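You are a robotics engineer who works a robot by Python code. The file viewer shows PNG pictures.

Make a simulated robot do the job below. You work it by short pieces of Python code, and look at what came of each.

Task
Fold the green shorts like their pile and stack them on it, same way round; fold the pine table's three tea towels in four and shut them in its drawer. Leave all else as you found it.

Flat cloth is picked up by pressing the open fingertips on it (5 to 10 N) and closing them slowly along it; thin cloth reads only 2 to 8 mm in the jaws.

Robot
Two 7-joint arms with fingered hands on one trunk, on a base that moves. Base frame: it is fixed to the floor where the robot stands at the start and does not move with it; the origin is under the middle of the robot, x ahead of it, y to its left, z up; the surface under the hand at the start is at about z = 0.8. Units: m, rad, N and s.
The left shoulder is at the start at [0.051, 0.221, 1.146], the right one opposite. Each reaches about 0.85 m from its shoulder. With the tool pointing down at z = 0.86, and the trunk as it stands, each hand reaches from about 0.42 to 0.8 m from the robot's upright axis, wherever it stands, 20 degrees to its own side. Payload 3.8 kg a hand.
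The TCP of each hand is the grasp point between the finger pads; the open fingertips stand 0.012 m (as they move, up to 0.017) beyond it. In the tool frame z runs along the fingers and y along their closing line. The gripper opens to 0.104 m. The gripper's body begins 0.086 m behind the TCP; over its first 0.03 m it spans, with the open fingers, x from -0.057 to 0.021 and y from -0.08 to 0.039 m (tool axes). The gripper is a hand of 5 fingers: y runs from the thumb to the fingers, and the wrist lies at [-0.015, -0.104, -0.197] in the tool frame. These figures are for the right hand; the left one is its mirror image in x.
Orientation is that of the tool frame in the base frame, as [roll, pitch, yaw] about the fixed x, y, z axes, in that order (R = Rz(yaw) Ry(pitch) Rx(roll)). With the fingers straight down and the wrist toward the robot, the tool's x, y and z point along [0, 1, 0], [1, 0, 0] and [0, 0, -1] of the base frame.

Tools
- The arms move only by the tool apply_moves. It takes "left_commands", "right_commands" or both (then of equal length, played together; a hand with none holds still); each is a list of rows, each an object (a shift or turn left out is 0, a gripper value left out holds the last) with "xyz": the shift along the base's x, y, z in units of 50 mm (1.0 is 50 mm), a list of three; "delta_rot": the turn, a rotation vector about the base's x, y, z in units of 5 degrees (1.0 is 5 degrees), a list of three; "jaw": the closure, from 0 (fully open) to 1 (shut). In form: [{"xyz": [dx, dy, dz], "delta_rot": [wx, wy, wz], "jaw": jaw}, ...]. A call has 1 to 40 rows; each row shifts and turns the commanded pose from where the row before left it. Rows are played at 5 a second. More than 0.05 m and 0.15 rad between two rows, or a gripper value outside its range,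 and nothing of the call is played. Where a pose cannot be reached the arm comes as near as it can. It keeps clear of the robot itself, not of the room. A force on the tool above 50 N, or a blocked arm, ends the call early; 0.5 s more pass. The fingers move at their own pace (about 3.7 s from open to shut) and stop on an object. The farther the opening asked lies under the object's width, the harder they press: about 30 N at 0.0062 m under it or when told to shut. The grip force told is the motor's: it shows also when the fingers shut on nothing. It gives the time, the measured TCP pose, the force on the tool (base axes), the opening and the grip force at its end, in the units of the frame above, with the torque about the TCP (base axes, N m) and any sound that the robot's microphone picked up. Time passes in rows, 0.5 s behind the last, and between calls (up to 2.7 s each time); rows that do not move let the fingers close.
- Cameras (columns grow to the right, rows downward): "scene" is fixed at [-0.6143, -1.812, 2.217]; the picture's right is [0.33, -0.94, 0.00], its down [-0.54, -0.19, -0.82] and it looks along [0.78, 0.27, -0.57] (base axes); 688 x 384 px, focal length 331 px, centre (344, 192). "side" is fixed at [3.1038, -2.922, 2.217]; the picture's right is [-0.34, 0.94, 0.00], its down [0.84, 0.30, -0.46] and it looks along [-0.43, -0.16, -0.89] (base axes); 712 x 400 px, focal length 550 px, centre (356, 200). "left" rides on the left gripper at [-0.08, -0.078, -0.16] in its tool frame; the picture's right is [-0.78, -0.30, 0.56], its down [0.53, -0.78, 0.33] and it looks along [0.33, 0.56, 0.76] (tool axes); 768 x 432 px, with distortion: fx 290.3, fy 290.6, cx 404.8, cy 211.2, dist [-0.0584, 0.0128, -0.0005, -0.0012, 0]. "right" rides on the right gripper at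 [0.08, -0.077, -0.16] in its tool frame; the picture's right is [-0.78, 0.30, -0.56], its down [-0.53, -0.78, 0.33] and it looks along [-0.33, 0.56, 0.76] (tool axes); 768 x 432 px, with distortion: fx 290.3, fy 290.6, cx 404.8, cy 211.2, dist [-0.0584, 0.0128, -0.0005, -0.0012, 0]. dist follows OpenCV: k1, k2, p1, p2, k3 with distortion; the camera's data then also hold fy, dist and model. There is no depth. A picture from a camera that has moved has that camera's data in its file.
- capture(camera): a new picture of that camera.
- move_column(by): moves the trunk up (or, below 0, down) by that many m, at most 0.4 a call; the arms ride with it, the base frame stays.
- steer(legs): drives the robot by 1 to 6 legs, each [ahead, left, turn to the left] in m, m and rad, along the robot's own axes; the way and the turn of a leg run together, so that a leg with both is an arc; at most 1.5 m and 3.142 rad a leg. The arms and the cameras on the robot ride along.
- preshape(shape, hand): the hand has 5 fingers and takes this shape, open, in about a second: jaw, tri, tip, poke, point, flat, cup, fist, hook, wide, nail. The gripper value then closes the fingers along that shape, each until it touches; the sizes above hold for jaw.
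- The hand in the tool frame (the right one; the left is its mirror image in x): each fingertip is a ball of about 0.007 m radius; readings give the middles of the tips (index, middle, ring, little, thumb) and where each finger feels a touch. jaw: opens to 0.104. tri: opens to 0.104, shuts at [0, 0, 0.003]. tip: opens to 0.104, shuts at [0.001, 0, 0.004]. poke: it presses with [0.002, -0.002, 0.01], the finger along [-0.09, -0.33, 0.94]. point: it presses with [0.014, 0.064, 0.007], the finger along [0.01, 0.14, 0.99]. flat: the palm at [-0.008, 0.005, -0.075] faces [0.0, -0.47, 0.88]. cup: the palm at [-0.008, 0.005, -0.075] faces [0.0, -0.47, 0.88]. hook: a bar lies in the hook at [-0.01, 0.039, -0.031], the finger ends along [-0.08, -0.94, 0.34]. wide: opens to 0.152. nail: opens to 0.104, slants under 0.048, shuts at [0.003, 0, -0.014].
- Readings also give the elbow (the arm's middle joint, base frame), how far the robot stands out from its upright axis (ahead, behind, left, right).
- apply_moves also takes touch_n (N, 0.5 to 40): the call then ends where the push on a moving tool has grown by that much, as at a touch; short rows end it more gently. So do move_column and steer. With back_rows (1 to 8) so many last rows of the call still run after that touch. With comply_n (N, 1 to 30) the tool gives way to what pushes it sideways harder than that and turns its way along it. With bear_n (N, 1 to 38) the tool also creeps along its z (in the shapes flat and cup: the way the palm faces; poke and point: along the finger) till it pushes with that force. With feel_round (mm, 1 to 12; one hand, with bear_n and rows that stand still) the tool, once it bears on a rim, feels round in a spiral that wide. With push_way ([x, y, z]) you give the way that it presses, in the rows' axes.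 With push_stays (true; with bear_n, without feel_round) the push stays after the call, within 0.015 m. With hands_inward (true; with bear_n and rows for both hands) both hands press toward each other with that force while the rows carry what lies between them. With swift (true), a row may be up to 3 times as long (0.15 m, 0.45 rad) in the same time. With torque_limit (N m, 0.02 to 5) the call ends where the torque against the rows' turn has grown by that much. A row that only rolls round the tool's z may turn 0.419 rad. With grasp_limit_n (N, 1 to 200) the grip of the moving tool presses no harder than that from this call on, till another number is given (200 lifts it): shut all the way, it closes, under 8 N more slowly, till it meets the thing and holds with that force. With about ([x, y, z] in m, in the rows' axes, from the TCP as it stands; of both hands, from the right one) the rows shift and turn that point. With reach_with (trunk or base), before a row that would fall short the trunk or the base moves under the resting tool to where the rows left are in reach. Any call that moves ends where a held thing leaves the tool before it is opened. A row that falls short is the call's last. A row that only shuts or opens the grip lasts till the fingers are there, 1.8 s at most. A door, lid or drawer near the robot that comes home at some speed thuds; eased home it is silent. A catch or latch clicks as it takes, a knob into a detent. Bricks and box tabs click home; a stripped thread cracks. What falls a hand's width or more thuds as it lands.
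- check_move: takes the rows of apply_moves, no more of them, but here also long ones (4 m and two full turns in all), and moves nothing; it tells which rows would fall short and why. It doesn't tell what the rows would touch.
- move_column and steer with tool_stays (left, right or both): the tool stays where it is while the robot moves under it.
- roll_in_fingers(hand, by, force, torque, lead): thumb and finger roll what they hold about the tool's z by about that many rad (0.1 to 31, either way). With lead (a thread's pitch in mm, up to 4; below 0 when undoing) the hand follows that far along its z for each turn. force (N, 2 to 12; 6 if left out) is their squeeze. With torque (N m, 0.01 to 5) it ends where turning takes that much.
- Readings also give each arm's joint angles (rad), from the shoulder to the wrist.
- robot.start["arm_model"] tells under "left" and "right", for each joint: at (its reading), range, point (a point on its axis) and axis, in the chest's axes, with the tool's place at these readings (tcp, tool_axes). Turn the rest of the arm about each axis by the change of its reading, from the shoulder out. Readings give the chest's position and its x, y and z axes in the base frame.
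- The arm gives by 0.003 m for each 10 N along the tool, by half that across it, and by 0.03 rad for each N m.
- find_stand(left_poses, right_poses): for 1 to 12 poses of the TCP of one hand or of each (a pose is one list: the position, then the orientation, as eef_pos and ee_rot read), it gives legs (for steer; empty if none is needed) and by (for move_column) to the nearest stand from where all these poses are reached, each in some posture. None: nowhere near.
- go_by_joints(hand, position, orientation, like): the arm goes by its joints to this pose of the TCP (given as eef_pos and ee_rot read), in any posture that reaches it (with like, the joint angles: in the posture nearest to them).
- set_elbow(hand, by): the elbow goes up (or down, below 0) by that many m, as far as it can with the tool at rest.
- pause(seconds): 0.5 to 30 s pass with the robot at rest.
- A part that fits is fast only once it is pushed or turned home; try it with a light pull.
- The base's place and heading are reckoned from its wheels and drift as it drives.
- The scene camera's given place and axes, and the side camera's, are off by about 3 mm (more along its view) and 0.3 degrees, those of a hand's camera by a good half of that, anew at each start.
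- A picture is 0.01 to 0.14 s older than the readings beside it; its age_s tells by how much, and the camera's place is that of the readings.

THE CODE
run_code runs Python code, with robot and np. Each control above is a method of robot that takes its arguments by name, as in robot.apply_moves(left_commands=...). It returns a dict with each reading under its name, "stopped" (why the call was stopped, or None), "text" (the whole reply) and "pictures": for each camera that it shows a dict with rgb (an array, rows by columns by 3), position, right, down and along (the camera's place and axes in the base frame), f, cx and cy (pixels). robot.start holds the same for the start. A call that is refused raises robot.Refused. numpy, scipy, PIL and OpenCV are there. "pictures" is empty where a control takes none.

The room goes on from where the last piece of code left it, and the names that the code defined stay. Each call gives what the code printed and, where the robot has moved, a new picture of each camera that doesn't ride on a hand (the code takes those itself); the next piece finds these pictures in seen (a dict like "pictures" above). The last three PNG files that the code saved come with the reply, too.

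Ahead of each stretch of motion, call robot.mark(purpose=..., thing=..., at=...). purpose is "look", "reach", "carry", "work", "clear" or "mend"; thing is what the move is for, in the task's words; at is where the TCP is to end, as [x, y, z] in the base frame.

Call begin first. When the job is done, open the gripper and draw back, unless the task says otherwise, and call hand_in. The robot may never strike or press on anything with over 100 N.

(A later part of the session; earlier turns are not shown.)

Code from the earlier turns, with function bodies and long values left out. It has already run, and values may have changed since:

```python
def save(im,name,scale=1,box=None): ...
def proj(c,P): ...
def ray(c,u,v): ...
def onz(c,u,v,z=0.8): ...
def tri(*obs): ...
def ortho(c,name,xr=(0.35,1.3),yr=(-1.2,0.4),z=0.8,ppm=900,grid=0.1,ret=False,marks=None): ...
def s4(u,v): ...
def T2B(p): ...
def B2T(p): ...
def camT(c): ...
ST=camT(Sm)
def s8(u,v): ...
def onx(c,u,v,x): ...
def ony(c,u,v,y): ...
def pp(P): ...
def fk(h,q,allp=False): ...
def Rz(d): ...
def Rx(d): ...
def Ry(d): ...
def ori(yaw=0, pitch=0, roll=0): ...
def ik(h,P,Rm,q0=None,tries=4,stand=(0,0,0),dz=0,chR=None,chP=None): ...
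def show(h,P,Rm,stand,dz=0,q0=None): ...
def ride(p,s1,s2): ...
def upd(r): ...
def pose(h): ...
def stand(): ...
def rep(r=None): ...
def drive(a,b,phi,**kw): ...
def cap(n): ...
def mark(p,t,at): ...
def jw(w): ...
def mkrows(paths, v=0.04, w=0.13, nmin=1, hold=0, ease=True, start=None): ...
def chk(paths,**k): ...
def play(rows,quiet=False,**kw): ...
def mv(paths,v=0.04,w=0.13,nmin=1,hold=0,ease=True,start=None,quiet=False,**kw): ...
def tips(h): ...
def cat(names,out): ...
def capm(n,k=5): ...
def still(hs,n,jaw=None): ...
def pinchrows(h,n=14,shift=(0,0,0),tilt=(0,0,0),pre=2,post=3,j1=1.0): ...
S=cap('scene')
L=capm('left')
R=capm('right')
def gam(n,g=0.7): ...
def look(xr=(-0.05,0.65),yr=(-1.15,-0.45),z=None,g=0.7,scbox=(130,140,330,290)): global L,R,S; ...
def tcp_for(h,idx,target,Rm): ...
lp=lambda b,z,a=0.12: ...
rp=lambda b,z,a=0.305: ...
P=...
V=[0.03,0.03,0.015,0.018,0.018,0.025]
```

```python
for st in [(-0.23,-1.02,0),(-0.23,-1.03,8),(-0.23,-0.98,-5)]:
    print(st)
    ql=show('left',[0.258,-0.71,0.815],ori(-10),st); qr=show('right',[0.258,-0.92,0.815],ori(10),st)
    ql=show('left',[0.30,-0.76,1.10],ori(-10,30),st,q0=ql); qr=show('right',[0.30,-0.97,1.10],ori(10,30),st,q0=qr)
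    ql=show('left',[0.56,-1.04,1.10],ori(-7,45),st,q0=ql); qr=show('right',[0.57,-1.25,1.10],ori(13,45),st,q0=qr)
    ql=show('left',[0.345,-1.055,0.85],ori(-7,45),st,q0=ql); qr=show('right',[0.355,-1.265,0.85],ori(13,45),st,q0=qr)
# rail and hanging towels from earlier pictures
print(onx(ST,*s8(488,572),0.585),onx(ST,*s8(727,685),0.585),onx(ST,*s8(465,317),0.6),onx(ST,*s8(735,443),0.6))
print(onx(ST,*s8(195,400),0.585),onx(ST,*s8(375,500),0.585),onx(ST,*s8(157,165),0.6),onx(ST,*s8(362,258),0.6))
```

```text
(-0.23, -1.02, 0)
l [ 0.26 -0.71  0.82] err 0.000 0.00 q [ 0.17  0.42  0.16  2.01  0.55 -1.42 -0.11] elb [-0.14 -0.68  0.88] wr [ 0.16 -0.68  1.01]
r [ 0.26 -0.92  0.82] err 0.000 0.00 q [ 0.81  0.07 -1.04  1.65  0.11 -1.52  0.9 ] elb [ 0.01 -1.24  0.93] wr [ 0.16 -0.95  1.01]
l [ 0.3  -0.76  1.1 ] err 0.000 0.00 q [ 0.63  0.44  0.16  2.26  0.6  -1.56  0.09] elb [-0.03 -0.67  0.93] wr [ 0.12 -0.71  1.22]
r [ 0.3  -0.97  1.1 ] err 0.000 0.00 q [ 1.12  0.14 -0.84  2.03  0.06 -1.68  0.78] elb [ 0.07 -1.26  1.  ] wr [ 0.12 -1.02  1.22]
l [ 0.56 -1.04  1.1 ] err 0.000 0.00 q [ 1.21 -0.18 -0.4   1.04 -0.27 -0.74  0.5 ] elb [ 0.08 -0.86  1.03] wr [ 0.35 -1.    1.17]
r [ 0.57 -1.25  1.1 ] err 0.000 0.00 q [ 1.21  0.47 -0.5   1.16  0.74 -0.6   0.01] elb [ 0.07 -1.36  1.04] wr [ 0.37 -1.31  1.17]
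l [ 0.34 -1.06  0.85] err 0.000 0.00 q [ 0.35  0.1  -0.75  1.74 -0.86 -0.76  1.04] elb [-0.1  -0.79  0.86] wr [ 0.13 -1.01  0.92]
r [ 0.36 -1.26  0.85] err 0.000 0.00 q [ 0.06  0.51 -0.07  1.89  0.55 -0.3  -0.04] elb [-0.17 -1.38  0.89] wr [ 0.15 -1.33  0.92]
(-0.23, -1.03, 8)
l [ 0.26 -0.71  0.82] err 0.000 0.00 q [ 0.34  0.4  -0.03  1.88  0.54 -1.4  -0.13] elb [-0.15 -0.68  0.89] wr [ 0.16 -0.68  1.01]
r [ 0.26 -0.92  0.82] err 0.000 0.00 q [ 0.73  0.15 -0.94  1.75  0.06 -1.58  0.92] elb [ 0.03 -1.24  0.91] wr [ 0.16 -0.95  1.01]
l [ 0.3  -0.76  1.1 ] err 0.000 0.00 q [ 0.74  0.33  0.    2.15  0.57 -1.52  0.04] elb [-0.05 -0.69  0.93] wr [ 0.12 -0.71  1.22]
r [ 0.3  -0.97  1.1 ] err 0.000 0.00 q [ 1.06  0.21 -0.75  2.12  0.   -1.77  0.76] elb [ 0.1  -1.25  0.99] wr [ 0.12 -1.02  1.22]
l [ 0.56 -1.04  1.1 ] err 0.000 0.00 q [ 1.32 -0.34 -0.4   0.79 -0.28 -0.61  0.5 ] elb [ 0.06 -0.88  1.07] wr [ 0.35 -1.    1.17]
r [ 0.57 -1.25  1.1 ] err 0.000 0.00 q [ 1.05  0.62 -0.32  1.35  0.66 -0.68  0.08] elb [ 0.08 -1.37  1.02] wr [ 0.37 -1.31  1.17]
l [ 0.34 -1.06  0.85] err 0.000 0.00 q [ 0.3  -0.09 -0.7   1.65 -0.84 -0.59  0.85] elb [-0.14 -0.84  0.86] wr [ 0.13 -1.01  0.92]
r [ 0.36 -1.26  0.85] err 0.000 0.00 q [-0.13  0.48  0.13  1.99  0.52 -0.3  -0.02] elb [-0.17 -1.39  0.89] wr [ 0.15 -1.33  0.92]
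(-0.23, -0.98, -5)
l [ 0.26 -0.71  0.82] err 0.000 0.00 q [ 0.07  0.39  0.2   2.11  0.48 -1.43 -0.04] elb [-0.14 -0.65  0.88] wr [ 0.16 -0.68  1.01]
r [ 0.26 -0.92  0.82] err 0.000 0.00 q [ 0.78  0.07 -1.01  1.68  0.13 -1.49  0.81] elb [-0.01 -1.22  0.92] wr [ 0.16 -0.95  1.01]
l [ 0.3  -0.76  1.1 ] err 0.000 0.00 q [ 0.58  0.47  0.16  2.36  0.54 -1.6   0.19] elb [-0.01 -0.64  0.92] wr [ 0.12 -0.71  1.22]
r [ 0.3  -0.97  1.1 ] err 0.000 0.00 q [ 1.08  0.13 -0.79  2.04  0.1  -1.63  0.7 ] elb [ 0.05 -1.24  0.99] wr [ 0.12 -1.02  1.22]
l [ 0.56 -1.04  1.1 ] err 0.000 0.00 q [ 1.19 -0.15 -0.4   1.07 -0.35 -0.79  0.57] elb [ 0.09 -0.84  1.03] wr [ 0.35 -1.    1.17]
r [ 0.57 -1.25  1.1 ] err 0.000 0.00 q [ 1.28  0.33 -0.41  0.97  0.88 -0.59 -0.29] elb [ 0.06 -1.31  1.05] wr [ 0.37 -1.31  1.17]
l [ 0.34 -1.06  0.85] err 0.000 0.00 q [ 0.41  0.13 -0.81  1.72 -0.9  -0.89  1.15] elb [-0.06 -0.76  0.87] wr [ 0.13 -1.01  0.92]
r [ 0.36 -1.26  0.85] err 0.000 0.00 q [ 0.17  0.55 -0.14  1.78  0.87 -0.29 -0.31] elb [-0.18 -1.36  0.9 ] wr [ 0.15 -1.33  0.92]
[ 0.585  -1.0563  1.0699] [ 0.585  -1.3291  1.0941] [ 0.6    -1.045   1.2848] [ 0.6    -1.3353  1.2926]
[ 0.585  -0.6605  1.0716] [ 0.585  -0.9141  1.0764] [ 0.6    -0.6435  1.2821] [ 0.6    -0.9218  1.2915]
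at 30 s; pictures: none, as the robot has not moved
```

```python
mark('reach','green shorts',[0.258,-0.92,0.815])
r=drive(-0.23,-1.02,0,tool_stays='both')
P={'left':[([0.17,-0.86,0.90],Rx(-8)@ori(-50),jw(0.06)),([0.256,-0.712,0.875],ori(-12),jw(0.07))],'right':[([0.28,-0.96,0.885],Rx(-4)@ori(52),jw(0.06)),([0.258,-0.918,0.875],ori(12),jw(0.07))]}
chk(P)
```

```text
left p [ 0.1267 -1.0316  0.8721] z [-0.01 -0.26 -0.96] y [ 0.15 -0.95  0.26] F [ 0.1 -0.1  0.1] w 0.0479 g 0.0 elb [ 0.   -0.58  1.07] q [ 1.28  0.99 -1.48  2.22  1.5  -0.62 -0.3 ]
right p [ 0.297  -1.0008  0.8752] z [-0.01 -0.17 -0.99] y [-0.01  0.99 -0.17] F [0.3 0.  0. ] w 0.0486 g 0.2 elb [ 0.06 -1.26  0.99] q [ 1.1   0.12 -0.77  1.28  1.08 -1.61 -0.8 ]
t 36.7 stand [-0.235 -1.021 -1.674] chest [0.1746, -0.5456, 1.1512]
12 rows; every row is in reach
left fingertips at the last pose, as now bent (base frame): [[0.756, -0.476, 0.871], [0.765, -0.462, 0.871], [0.776, -0.448, 0.875], [0.785, -0.437, 0.887], [0.706, -0.433, 0.872]]
right fingertips at the last pose, as now bent (base frame): [[0.685, -0.643, 0.871], [0.682, -0.659, 0.872], [0.68, -0.676, 0.876], [0.679, -0.691, 0.888], [0.62, -0.636, 0.873]]
at 37 s; pictures: scene, side
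```

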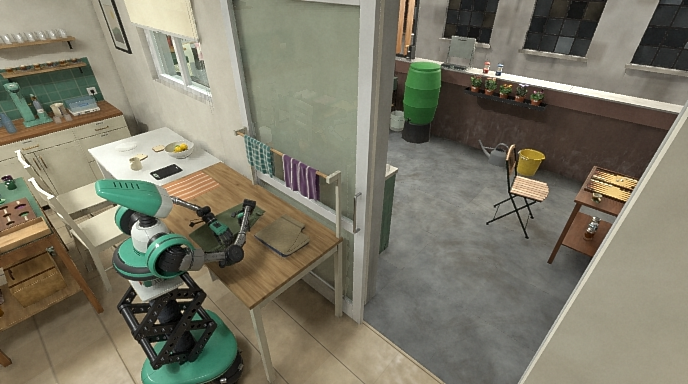

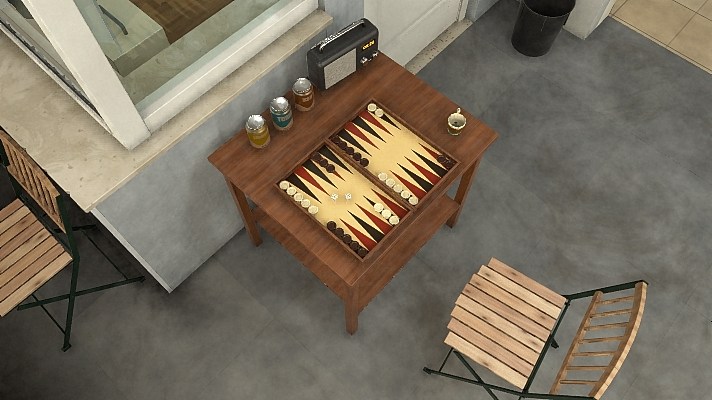

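```python
L3=capm('left',3);R3=capm('right',3)
r=mv(P)
look((-0.05,0.7),(-1.35,-0.55))
```

```text
left p [ 0.2561 -0.7116  0.8749] z [-0.  0. -1.] y [ 0.98 -0.21 -0.  ] F [ 0.1 -0.4  0. ] w 0.0704 g 0.0 elb [-0.12 -0.51  1.13] q [ 1.26  1.51 -1.34  2.1   1.1  -0.83  0.57]
right p [ 0.2573 -0.9181  0.8751] z [ 0.  0. -1.] y [0.98 0.21 0.  ] F [-0.1 -0.  -0.6] w 0.07 g 0.2 elb [ 0.02 -1.22  0.94] q [ 0.87 -0.   -0.96  1.7   0.15 -1.64  0.79]
t 39.6 stand [-0.235 -1.021 -1.674] chest [0.1741, -0.5456, 1.1508]
left joints allow a turn about the tool's z of: [3.316, -2.443]|right joints allow a turn about the tool's z of: [0.698, -2.443]
at 40 s; pictures: scene, side, c.png, l.png, r.png
```

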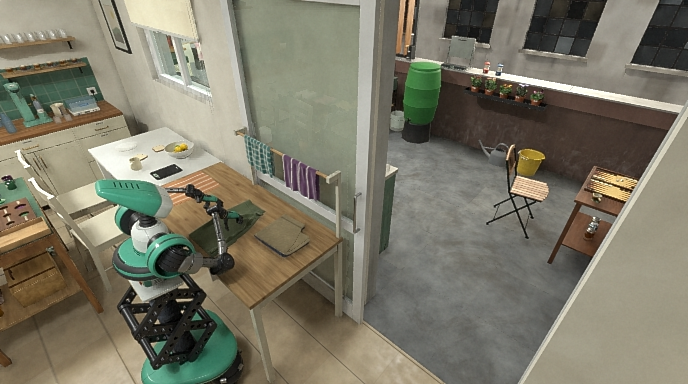

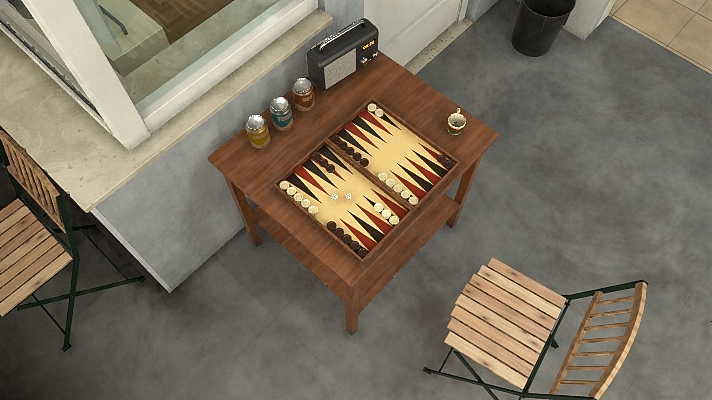

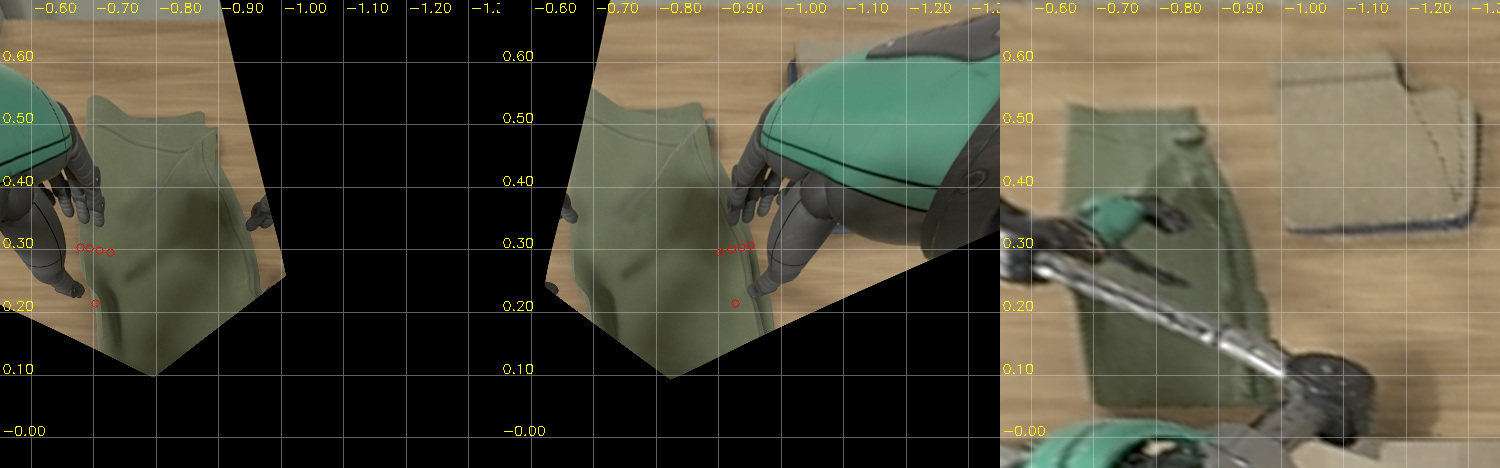

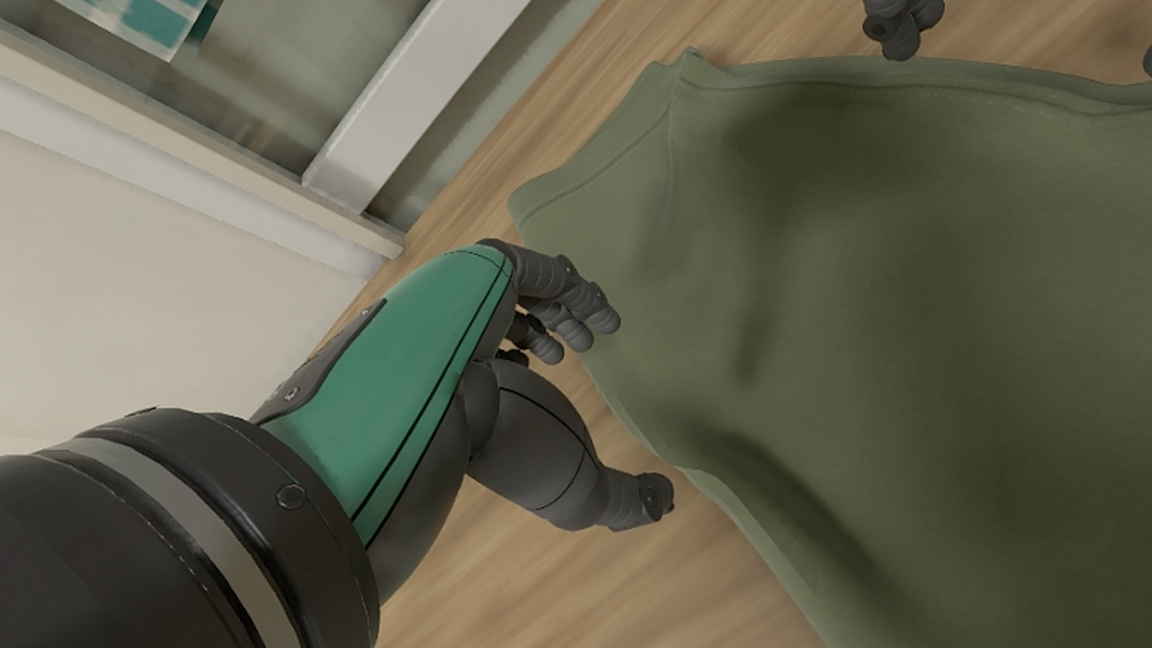

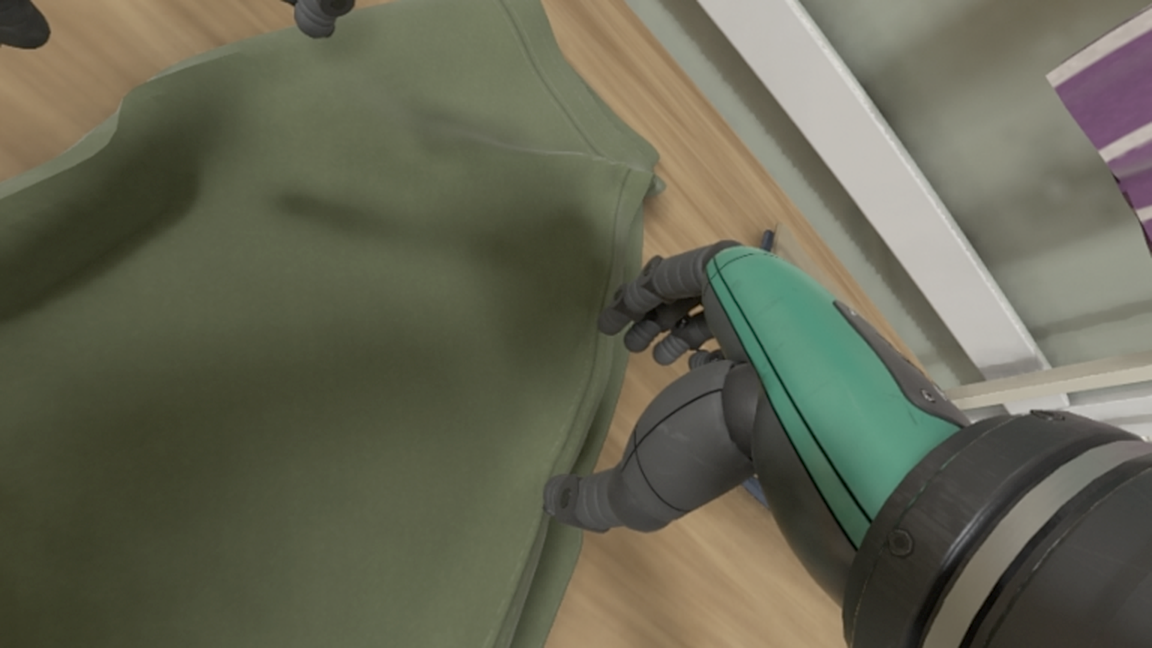

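```python
r=mv({'left':[([0.257,-0.726,0.821],ori(-14,-1),None)],'right':[([0.257,-0.917,0.821],ori(14,-1),None)]},v=0.025,quiet=True)
rows={h+'_commands':pinchrows(h,n=16,pre=5) for h in('left','right')}
r=play(rows,bear_n=9)
def tt(r): print([l for l in r['text'].split('\n') if 'tips' in l or 'touch' in l or 'torque' in l])
tt(r)
look((-0.05,0.7),(-1.35,-0.55))
```

```text
left joints allow a turn about the tool's z of: [3.316, -2.443]|right joints allow a turn about the tool's z of: [0.873, -2.269]
left p [ 0.2571 -0.7297  0.8104] z [-0. -0. -1.] y [ 0.97 -0.25 -0.  ] F [ 0.9 -5.2  9.7] w 0.0109 g 29.9 elb [-0.1  -0.52  1.11] q [ 1.15  1.41 -1.39  2.02  0.95 -0.71  0.64]
right p [ 0.2552 -0.9131  0.8176] z [-0.01  0.01 -1.  ] y [ 0.97  0.25 -0.01] F [0.  7.5 8.4] w 0.0065 g 30.1 elb [ 0.   -1.23  0.92] q [ 0.79  0.02 -1.    1.63  0.13 -1.48  0.78]
t 49.4 stand [-0.235 -1.021 -1.674] chest [0.1724, -0.545, 1.1508]
left joints allow a turn about the tool's z of: [3.316, -2.443]|right joints allow a turn about the tool's z of: [0.873, -2.269]
['left_torque: [-0.09, -0.08, -0.1]', 'left_fingertips: [[-0.005, 0.0154, 0.0036], [0.0105, 0.0137, 0.003], [0.0285, 0.0121, 0.0016], [0.0417, 0.0118, -0.0116], [-0.0017, -0.0037, -0.0005]]', 'right_torque: [0.16, -0.08, 0.13]', 'right_fingertips: [[0.003, 0.012, 0.0043], [-0.0107, 0.012, 0.0026], [-0.0285, 0.006, 0.0008], [-0.0431, 0.0066, -0.0112], [-0.0002, -0.0051, -0.0002]]']
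at 50 s; pictures: scene, side, c.png, l.png, r.png
```

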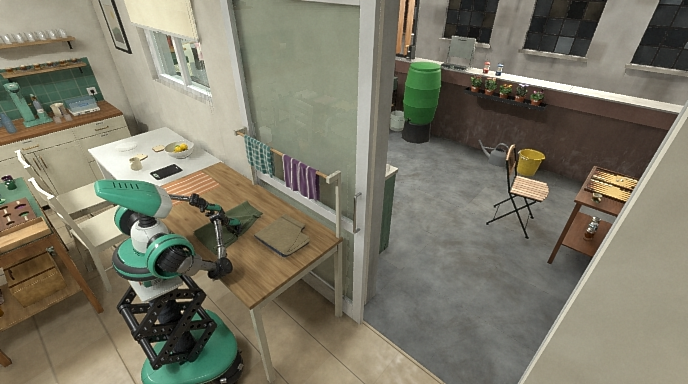

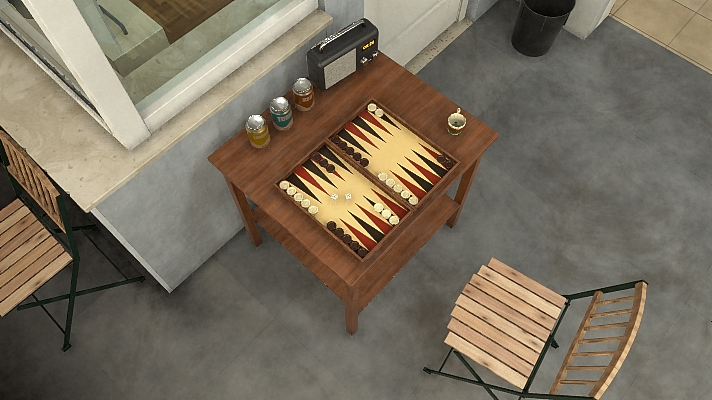

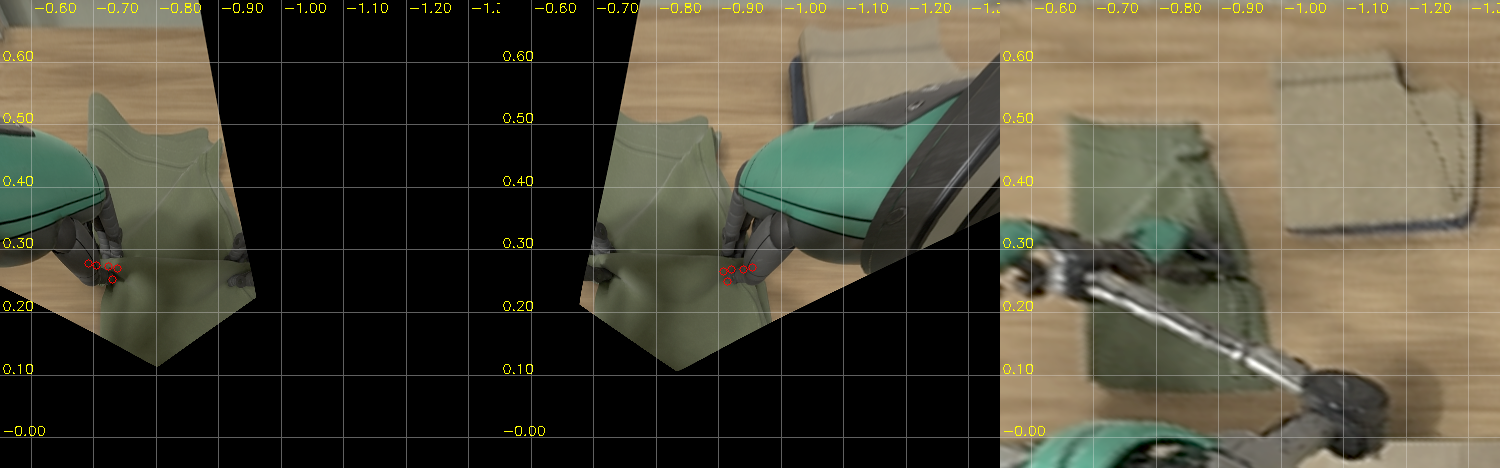

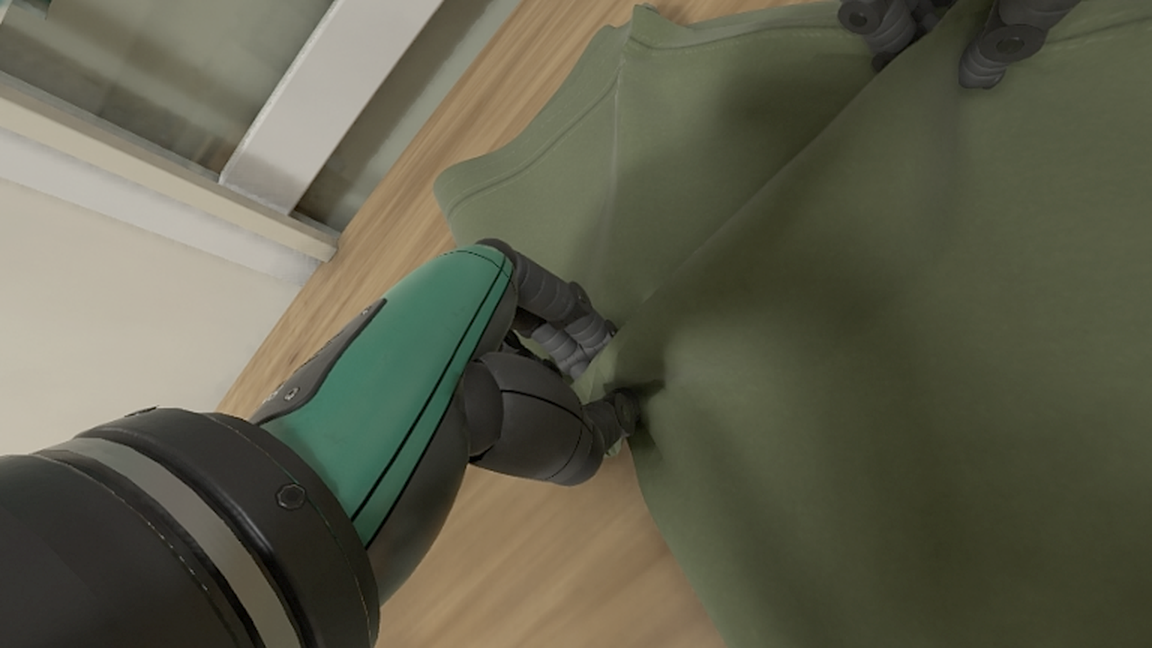

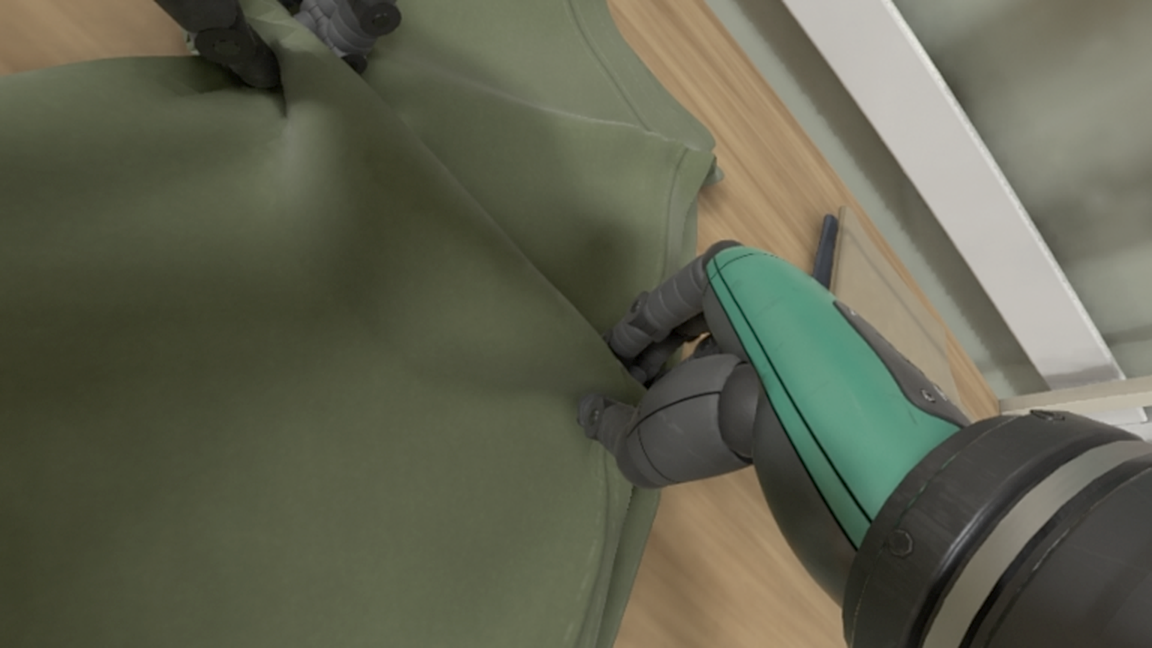

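```python
mark('carry','green shorts',[0.355,-1.25,0.85])
r=mv({'left':[([0.257,-0.731,0.875],None,None)],'right':[([0.256,-0.913,0.875],None,None)]},v=0.015)
tt(r)
look((-0.05,0.7),(-1.35,-0.55))
save(S,'a.png',12,(185,185,275,260));gam('a.png',0.7)
```

```text
left p [ 0.2569 -0.7278  0.8699] z [-0.01  0.   -1.  ] y [ 0.97 -0.24 -0.01] F [-0.1 -1.3 -0.6] w 0.0088 g 30.2 elb [-0.11 -0.51  1.12] q [ 1.23  1.47 -1.3   2.1   1.1  -0.85  0.56]
right p [ 0.2575 -0.9165  0.8689] z [-0.02 -0.01 -1.  ] y [ 0.97  0.24 -0.02] F [ 0.3  1.2 -0.8] w 0.0041 g 30.7 elb [ 0.02 -1.22  0.94] q [ 0.86 -0.01 -0.95  1.68  0.17 -1.62  0.75]
t 51.2 stand [-0.235 -1.021 -1.674] chest [0.1742, -0.5456, 1.1507]
left joints allow a turn about the tool's z of: [3.316, -2.443]|right joints allow a turn about the tool's z of: [0.873, -2.269]
['left_torque: [0.04, -0.05, 0.04]', 'left_fingertips: [[-0.0105, 0.014, 0.0037], [0.0111, 0.0134, 0.0039], [0.0279, 0.0094, 0.0008], [0.0418, 0.0093, -0.0126], [-0.0038, -0.0042, 0.0006]]', 'right_torque: [0.02, 0.02, 0.01]', 'right_fingertips: [[0.007, 0.0124, 0.005], [-0.0104, 0.0105, 0.0037], [-0.0264, 0.0048, 0.0008], [-0.0427, 0.0071, -0.0112], [0.0014, -0.0054, 0.0013]]']
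at 51 s; pictures: scene, side, l.png, r.png, a.png
```

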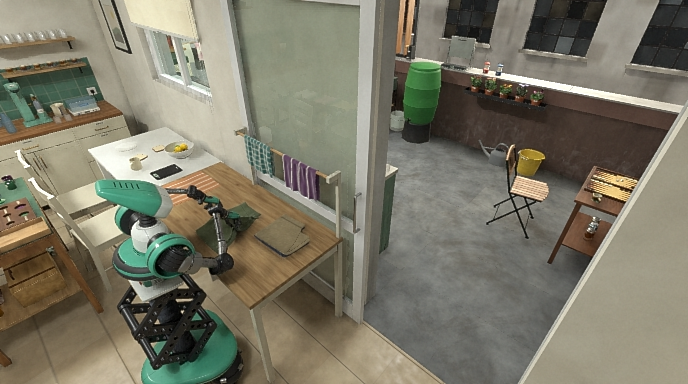

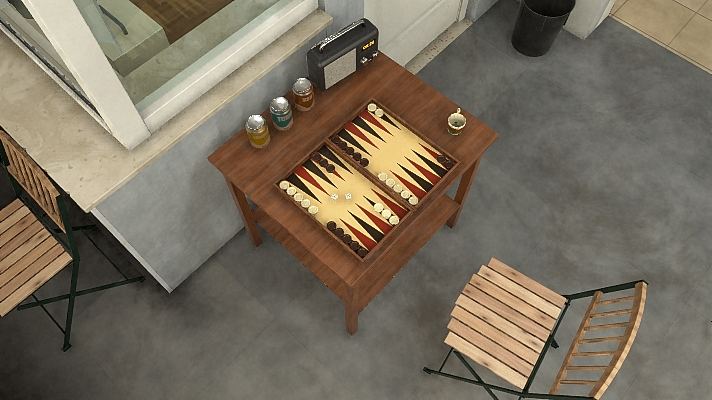

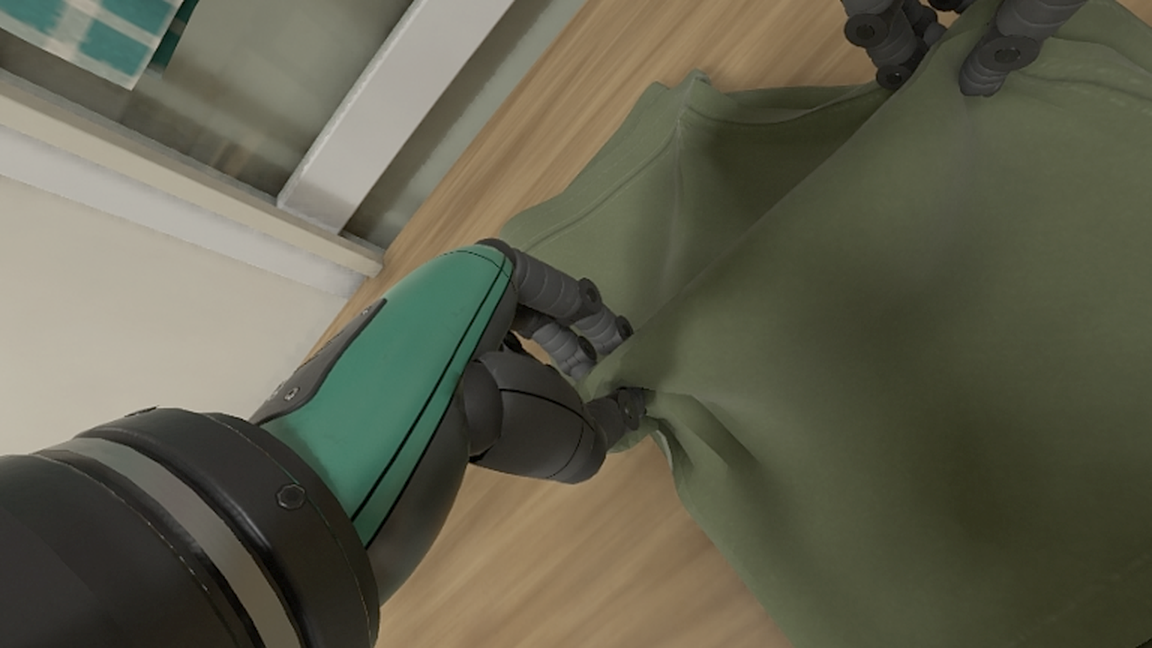

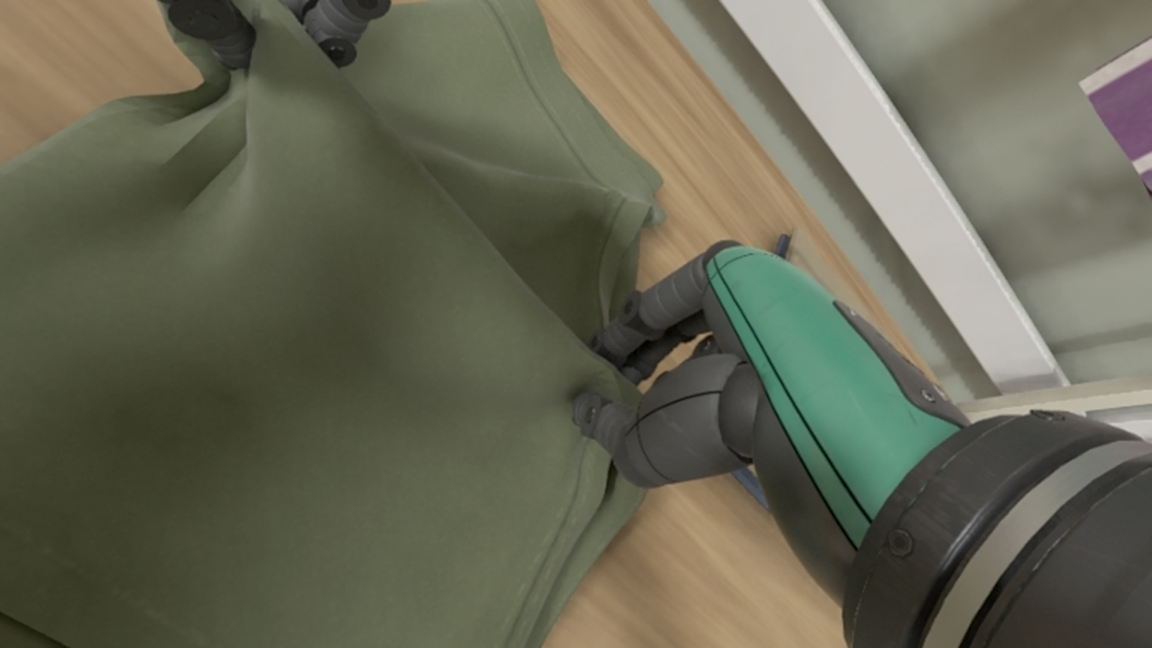

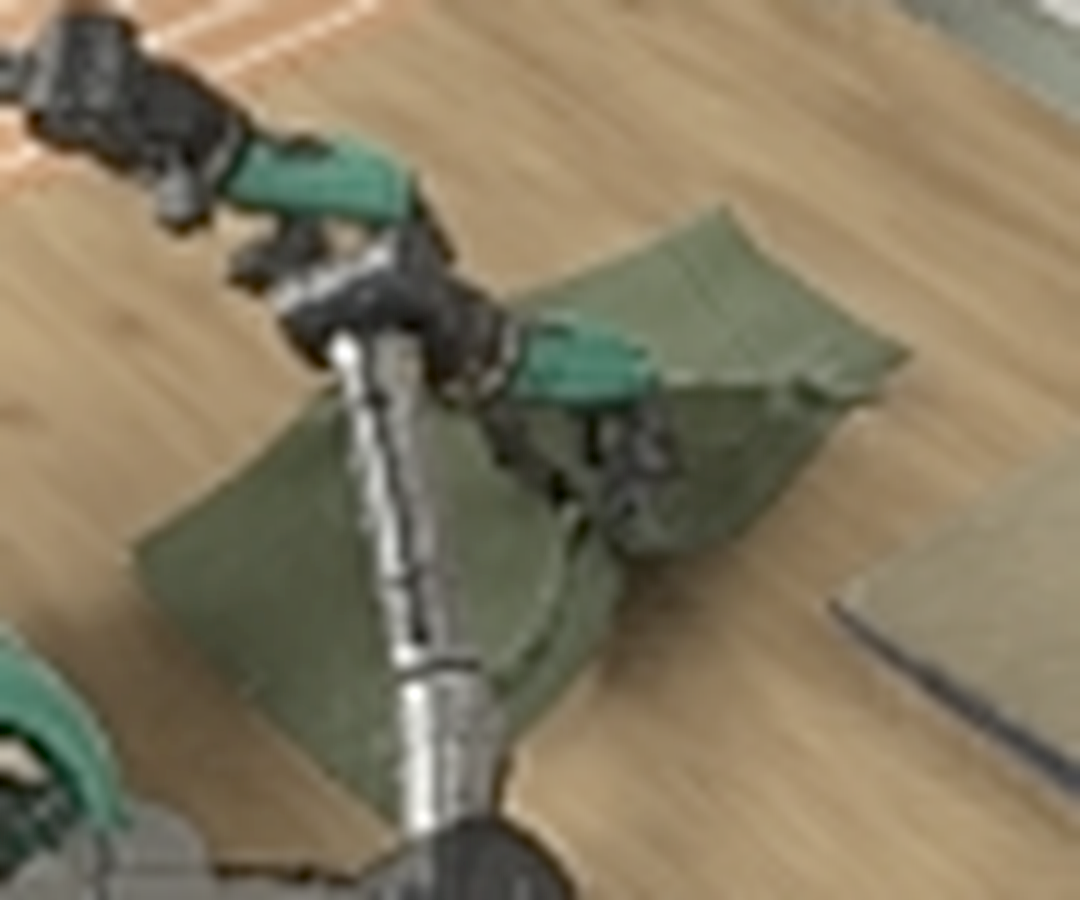

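```python
P={'left':[([0.262,-0.732,1.0],ori(-13,15),None),([0.30,-0.79,1.09],ori(-12,32),None)],'right':[([0.262,-0.917,1.0],ori(13,15),None),([0.30,-0.975,1.09],ori(12,32),None)]}
chk(P,v=0.028)
r=mv(P,v=0.028)
tt(r)
look((0.1,0.7),(-1.4,-0.8),z=0.825)
save(S,'a.png',8,(185,150,345,265));gam('a.png',0.7)
cat(['c.png'],'c.png')
```

```text
10 rows; every row is in reach
left fingertips at the last pose, as now bent (base frame): [[0.747, -0.558, 1.094], [0.759, -0.539, 1.093], [0.765, -0.523, 1.094], [0.768, -0.508, 1.105], [0.737, -0.542, 1.088]]
right fingertips at the last pose, as now bent (base frame): [[0.683, -0.707, 1.092], [0.679, -0.724, 1.092], [0.669, -0.739, 1.092], [0.66, -0.754, 1.103], [0.665, -0.709, 1.086]]
left p [ 0.2995 -0.79    1.0894] z [ 0.51 -0.11 -0.85] y [ 0.83 -0.18  0.52] F [ 0.1 -0.3 -1.4] w 0.0075 g 30.0 elb [-0.12 -0.51  1.15] q [ 1.42  1.5  -1.07  2.33  0.83 -0.84  0.94]
right p [ 0.3003 -0.9755  1.0895] z [ 0.51  0.11 -0.85] y [0.83 0.18 0.52] F [ 0.4 -0.  -1.5] w 0.0037 g 29.9 elb [ 0.07 -1.3   1.02] q [ 1.19  0.26 -0.94  2.05  0.16 -1.58  0.89]
t 53.8 stand [-0.235 -1.021 -1.674] chest [0.1743, -0.5456, 1.1515]
left joints allow a turn about the tool's z of: [3.665, -2.094]|right joints allow a turn about the tool's z of: [0.698, -4.014]
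['left_torque: [0.02, 0.02, 0.01]', 'left_fingertips: [[-0.0099, 0.0145, 0.005], [0.0103, 0.0137, 0.0039], [0.0274, 0.0081, 0.001], [0.0423, 0.0089, -0.0122], [-0.0035, -0.0025, -0.0006]]', 'right_torque: [0.01, 0.03, 0.04]', 'right_fingertips: [[0.007, 0.0124, 0.005], [-0.0104, 0.0105, 0.0037], [-0.0264, 0.0048, 0.0008], [-0.0435, 0.0057, -0.0124], [0.0024, -0.0053, 0.0012]]']
at 55 s; pictures: scene, side, r.png, a.png, c.png
```

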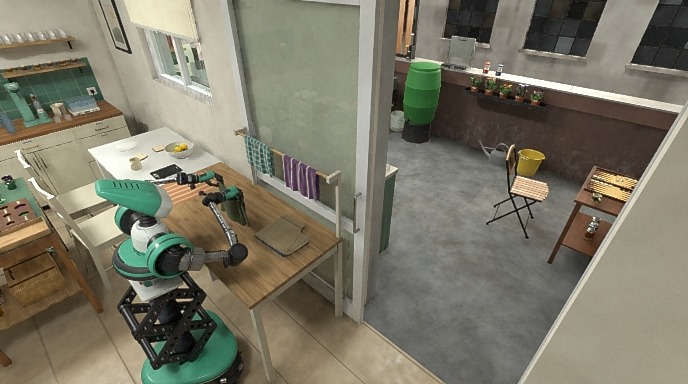

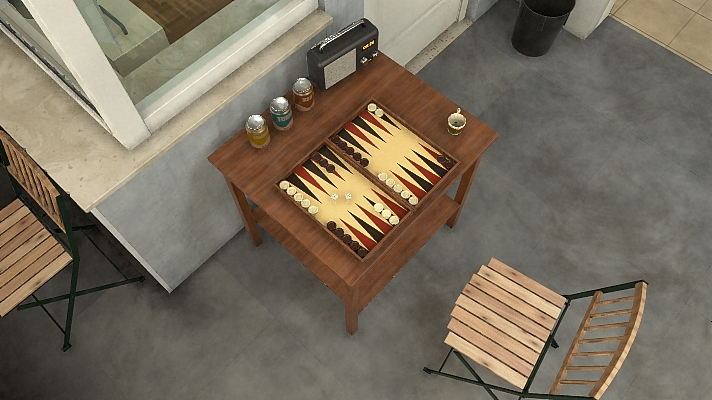

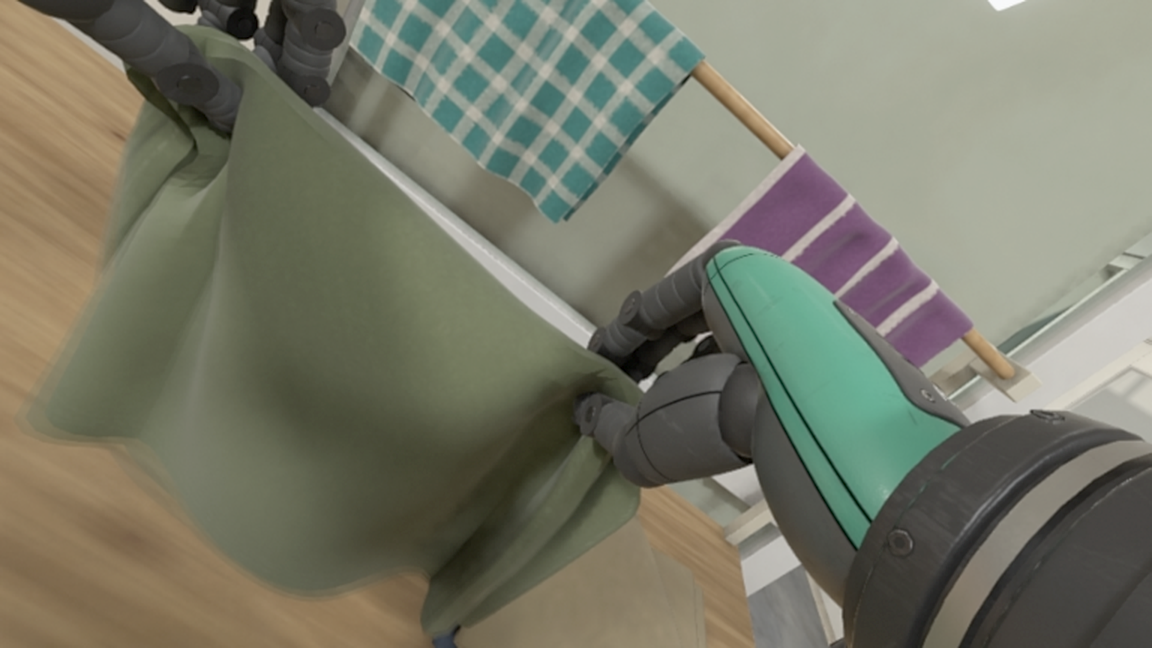

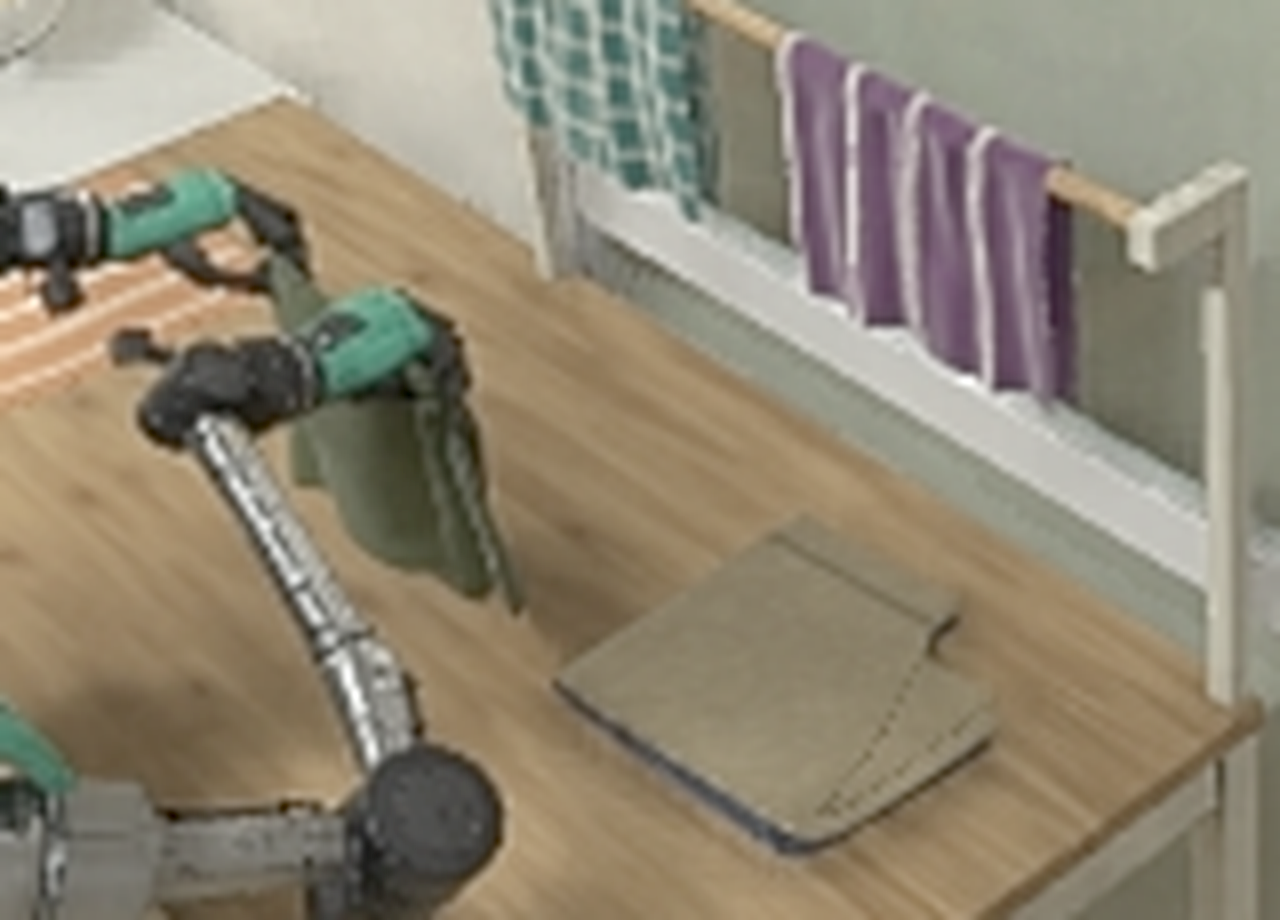

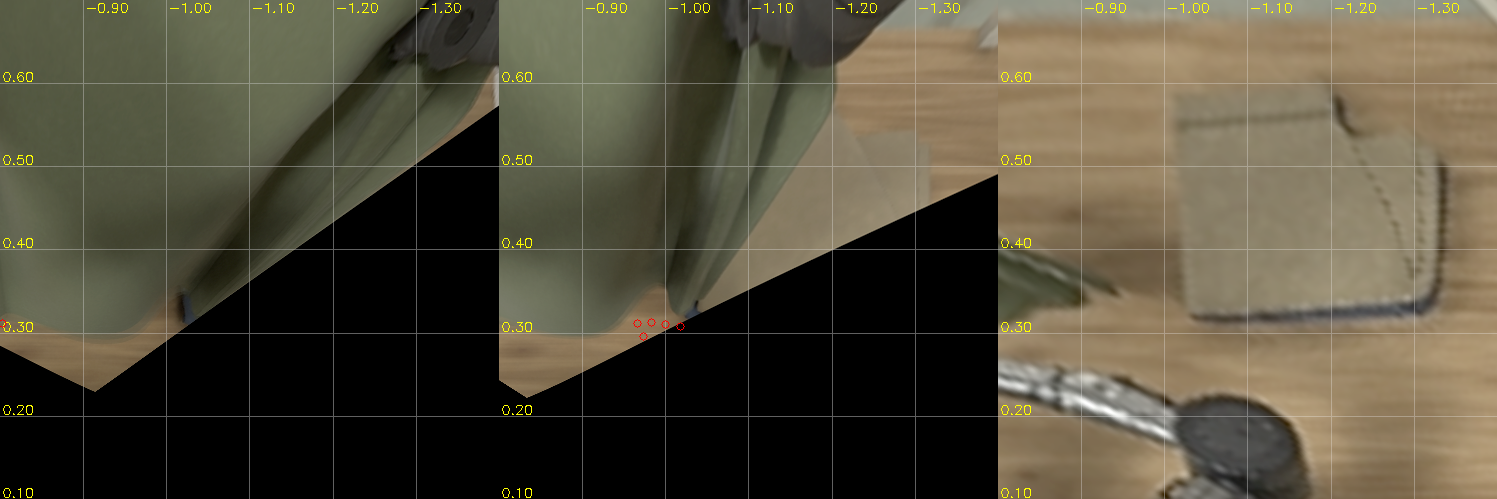

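```python
L4,R4=cap('left'),cap('right')
save(L4,'l.png',1.5);save(R4,'r.png',1.5)
print(L4['position'],R4['position'])
for n,a,b in [('teal top right',(705,58),(362,258)),('purple top left',(800,146),(465,317)),('purple top right',(975,322),(735,443)),('rail end',(1008,373),(812,497)),('teal bottom right',(557,222),(375,500))]:
    print(n,tri((R4,a[0]/1.5,a[1]/1.5),(ST,*s8(*b))))
```

```text
[ 0.1368 -0.8373  1.185 ] [ 0.1365 -0.9282  1.1839]
teal top right (array([ 0.6174, -0.9003,  1.2724]), [0.0056041332807449775, 0.005604133280744965])
purple top left (array([ 0.613 , -1.0285,  1.2712]), [0.002457675875805249, 0.002457675875805457])
purple top right (array([ 0.6192, -1.3146,  1.2732]), [0.0023510706537435548, 0.0023510706537434737])
rail end (array([ 0.6159, -1.3927,  1.2618]), [0.003733257898286724, 0.0037332578982868284])
teal bottom right (array([ 0.6024, -0.8881,  1.054 ]), [0.0029721523705774603, 0.0029721523705774863])
at 56 s; pictures: l.png, r.png
```

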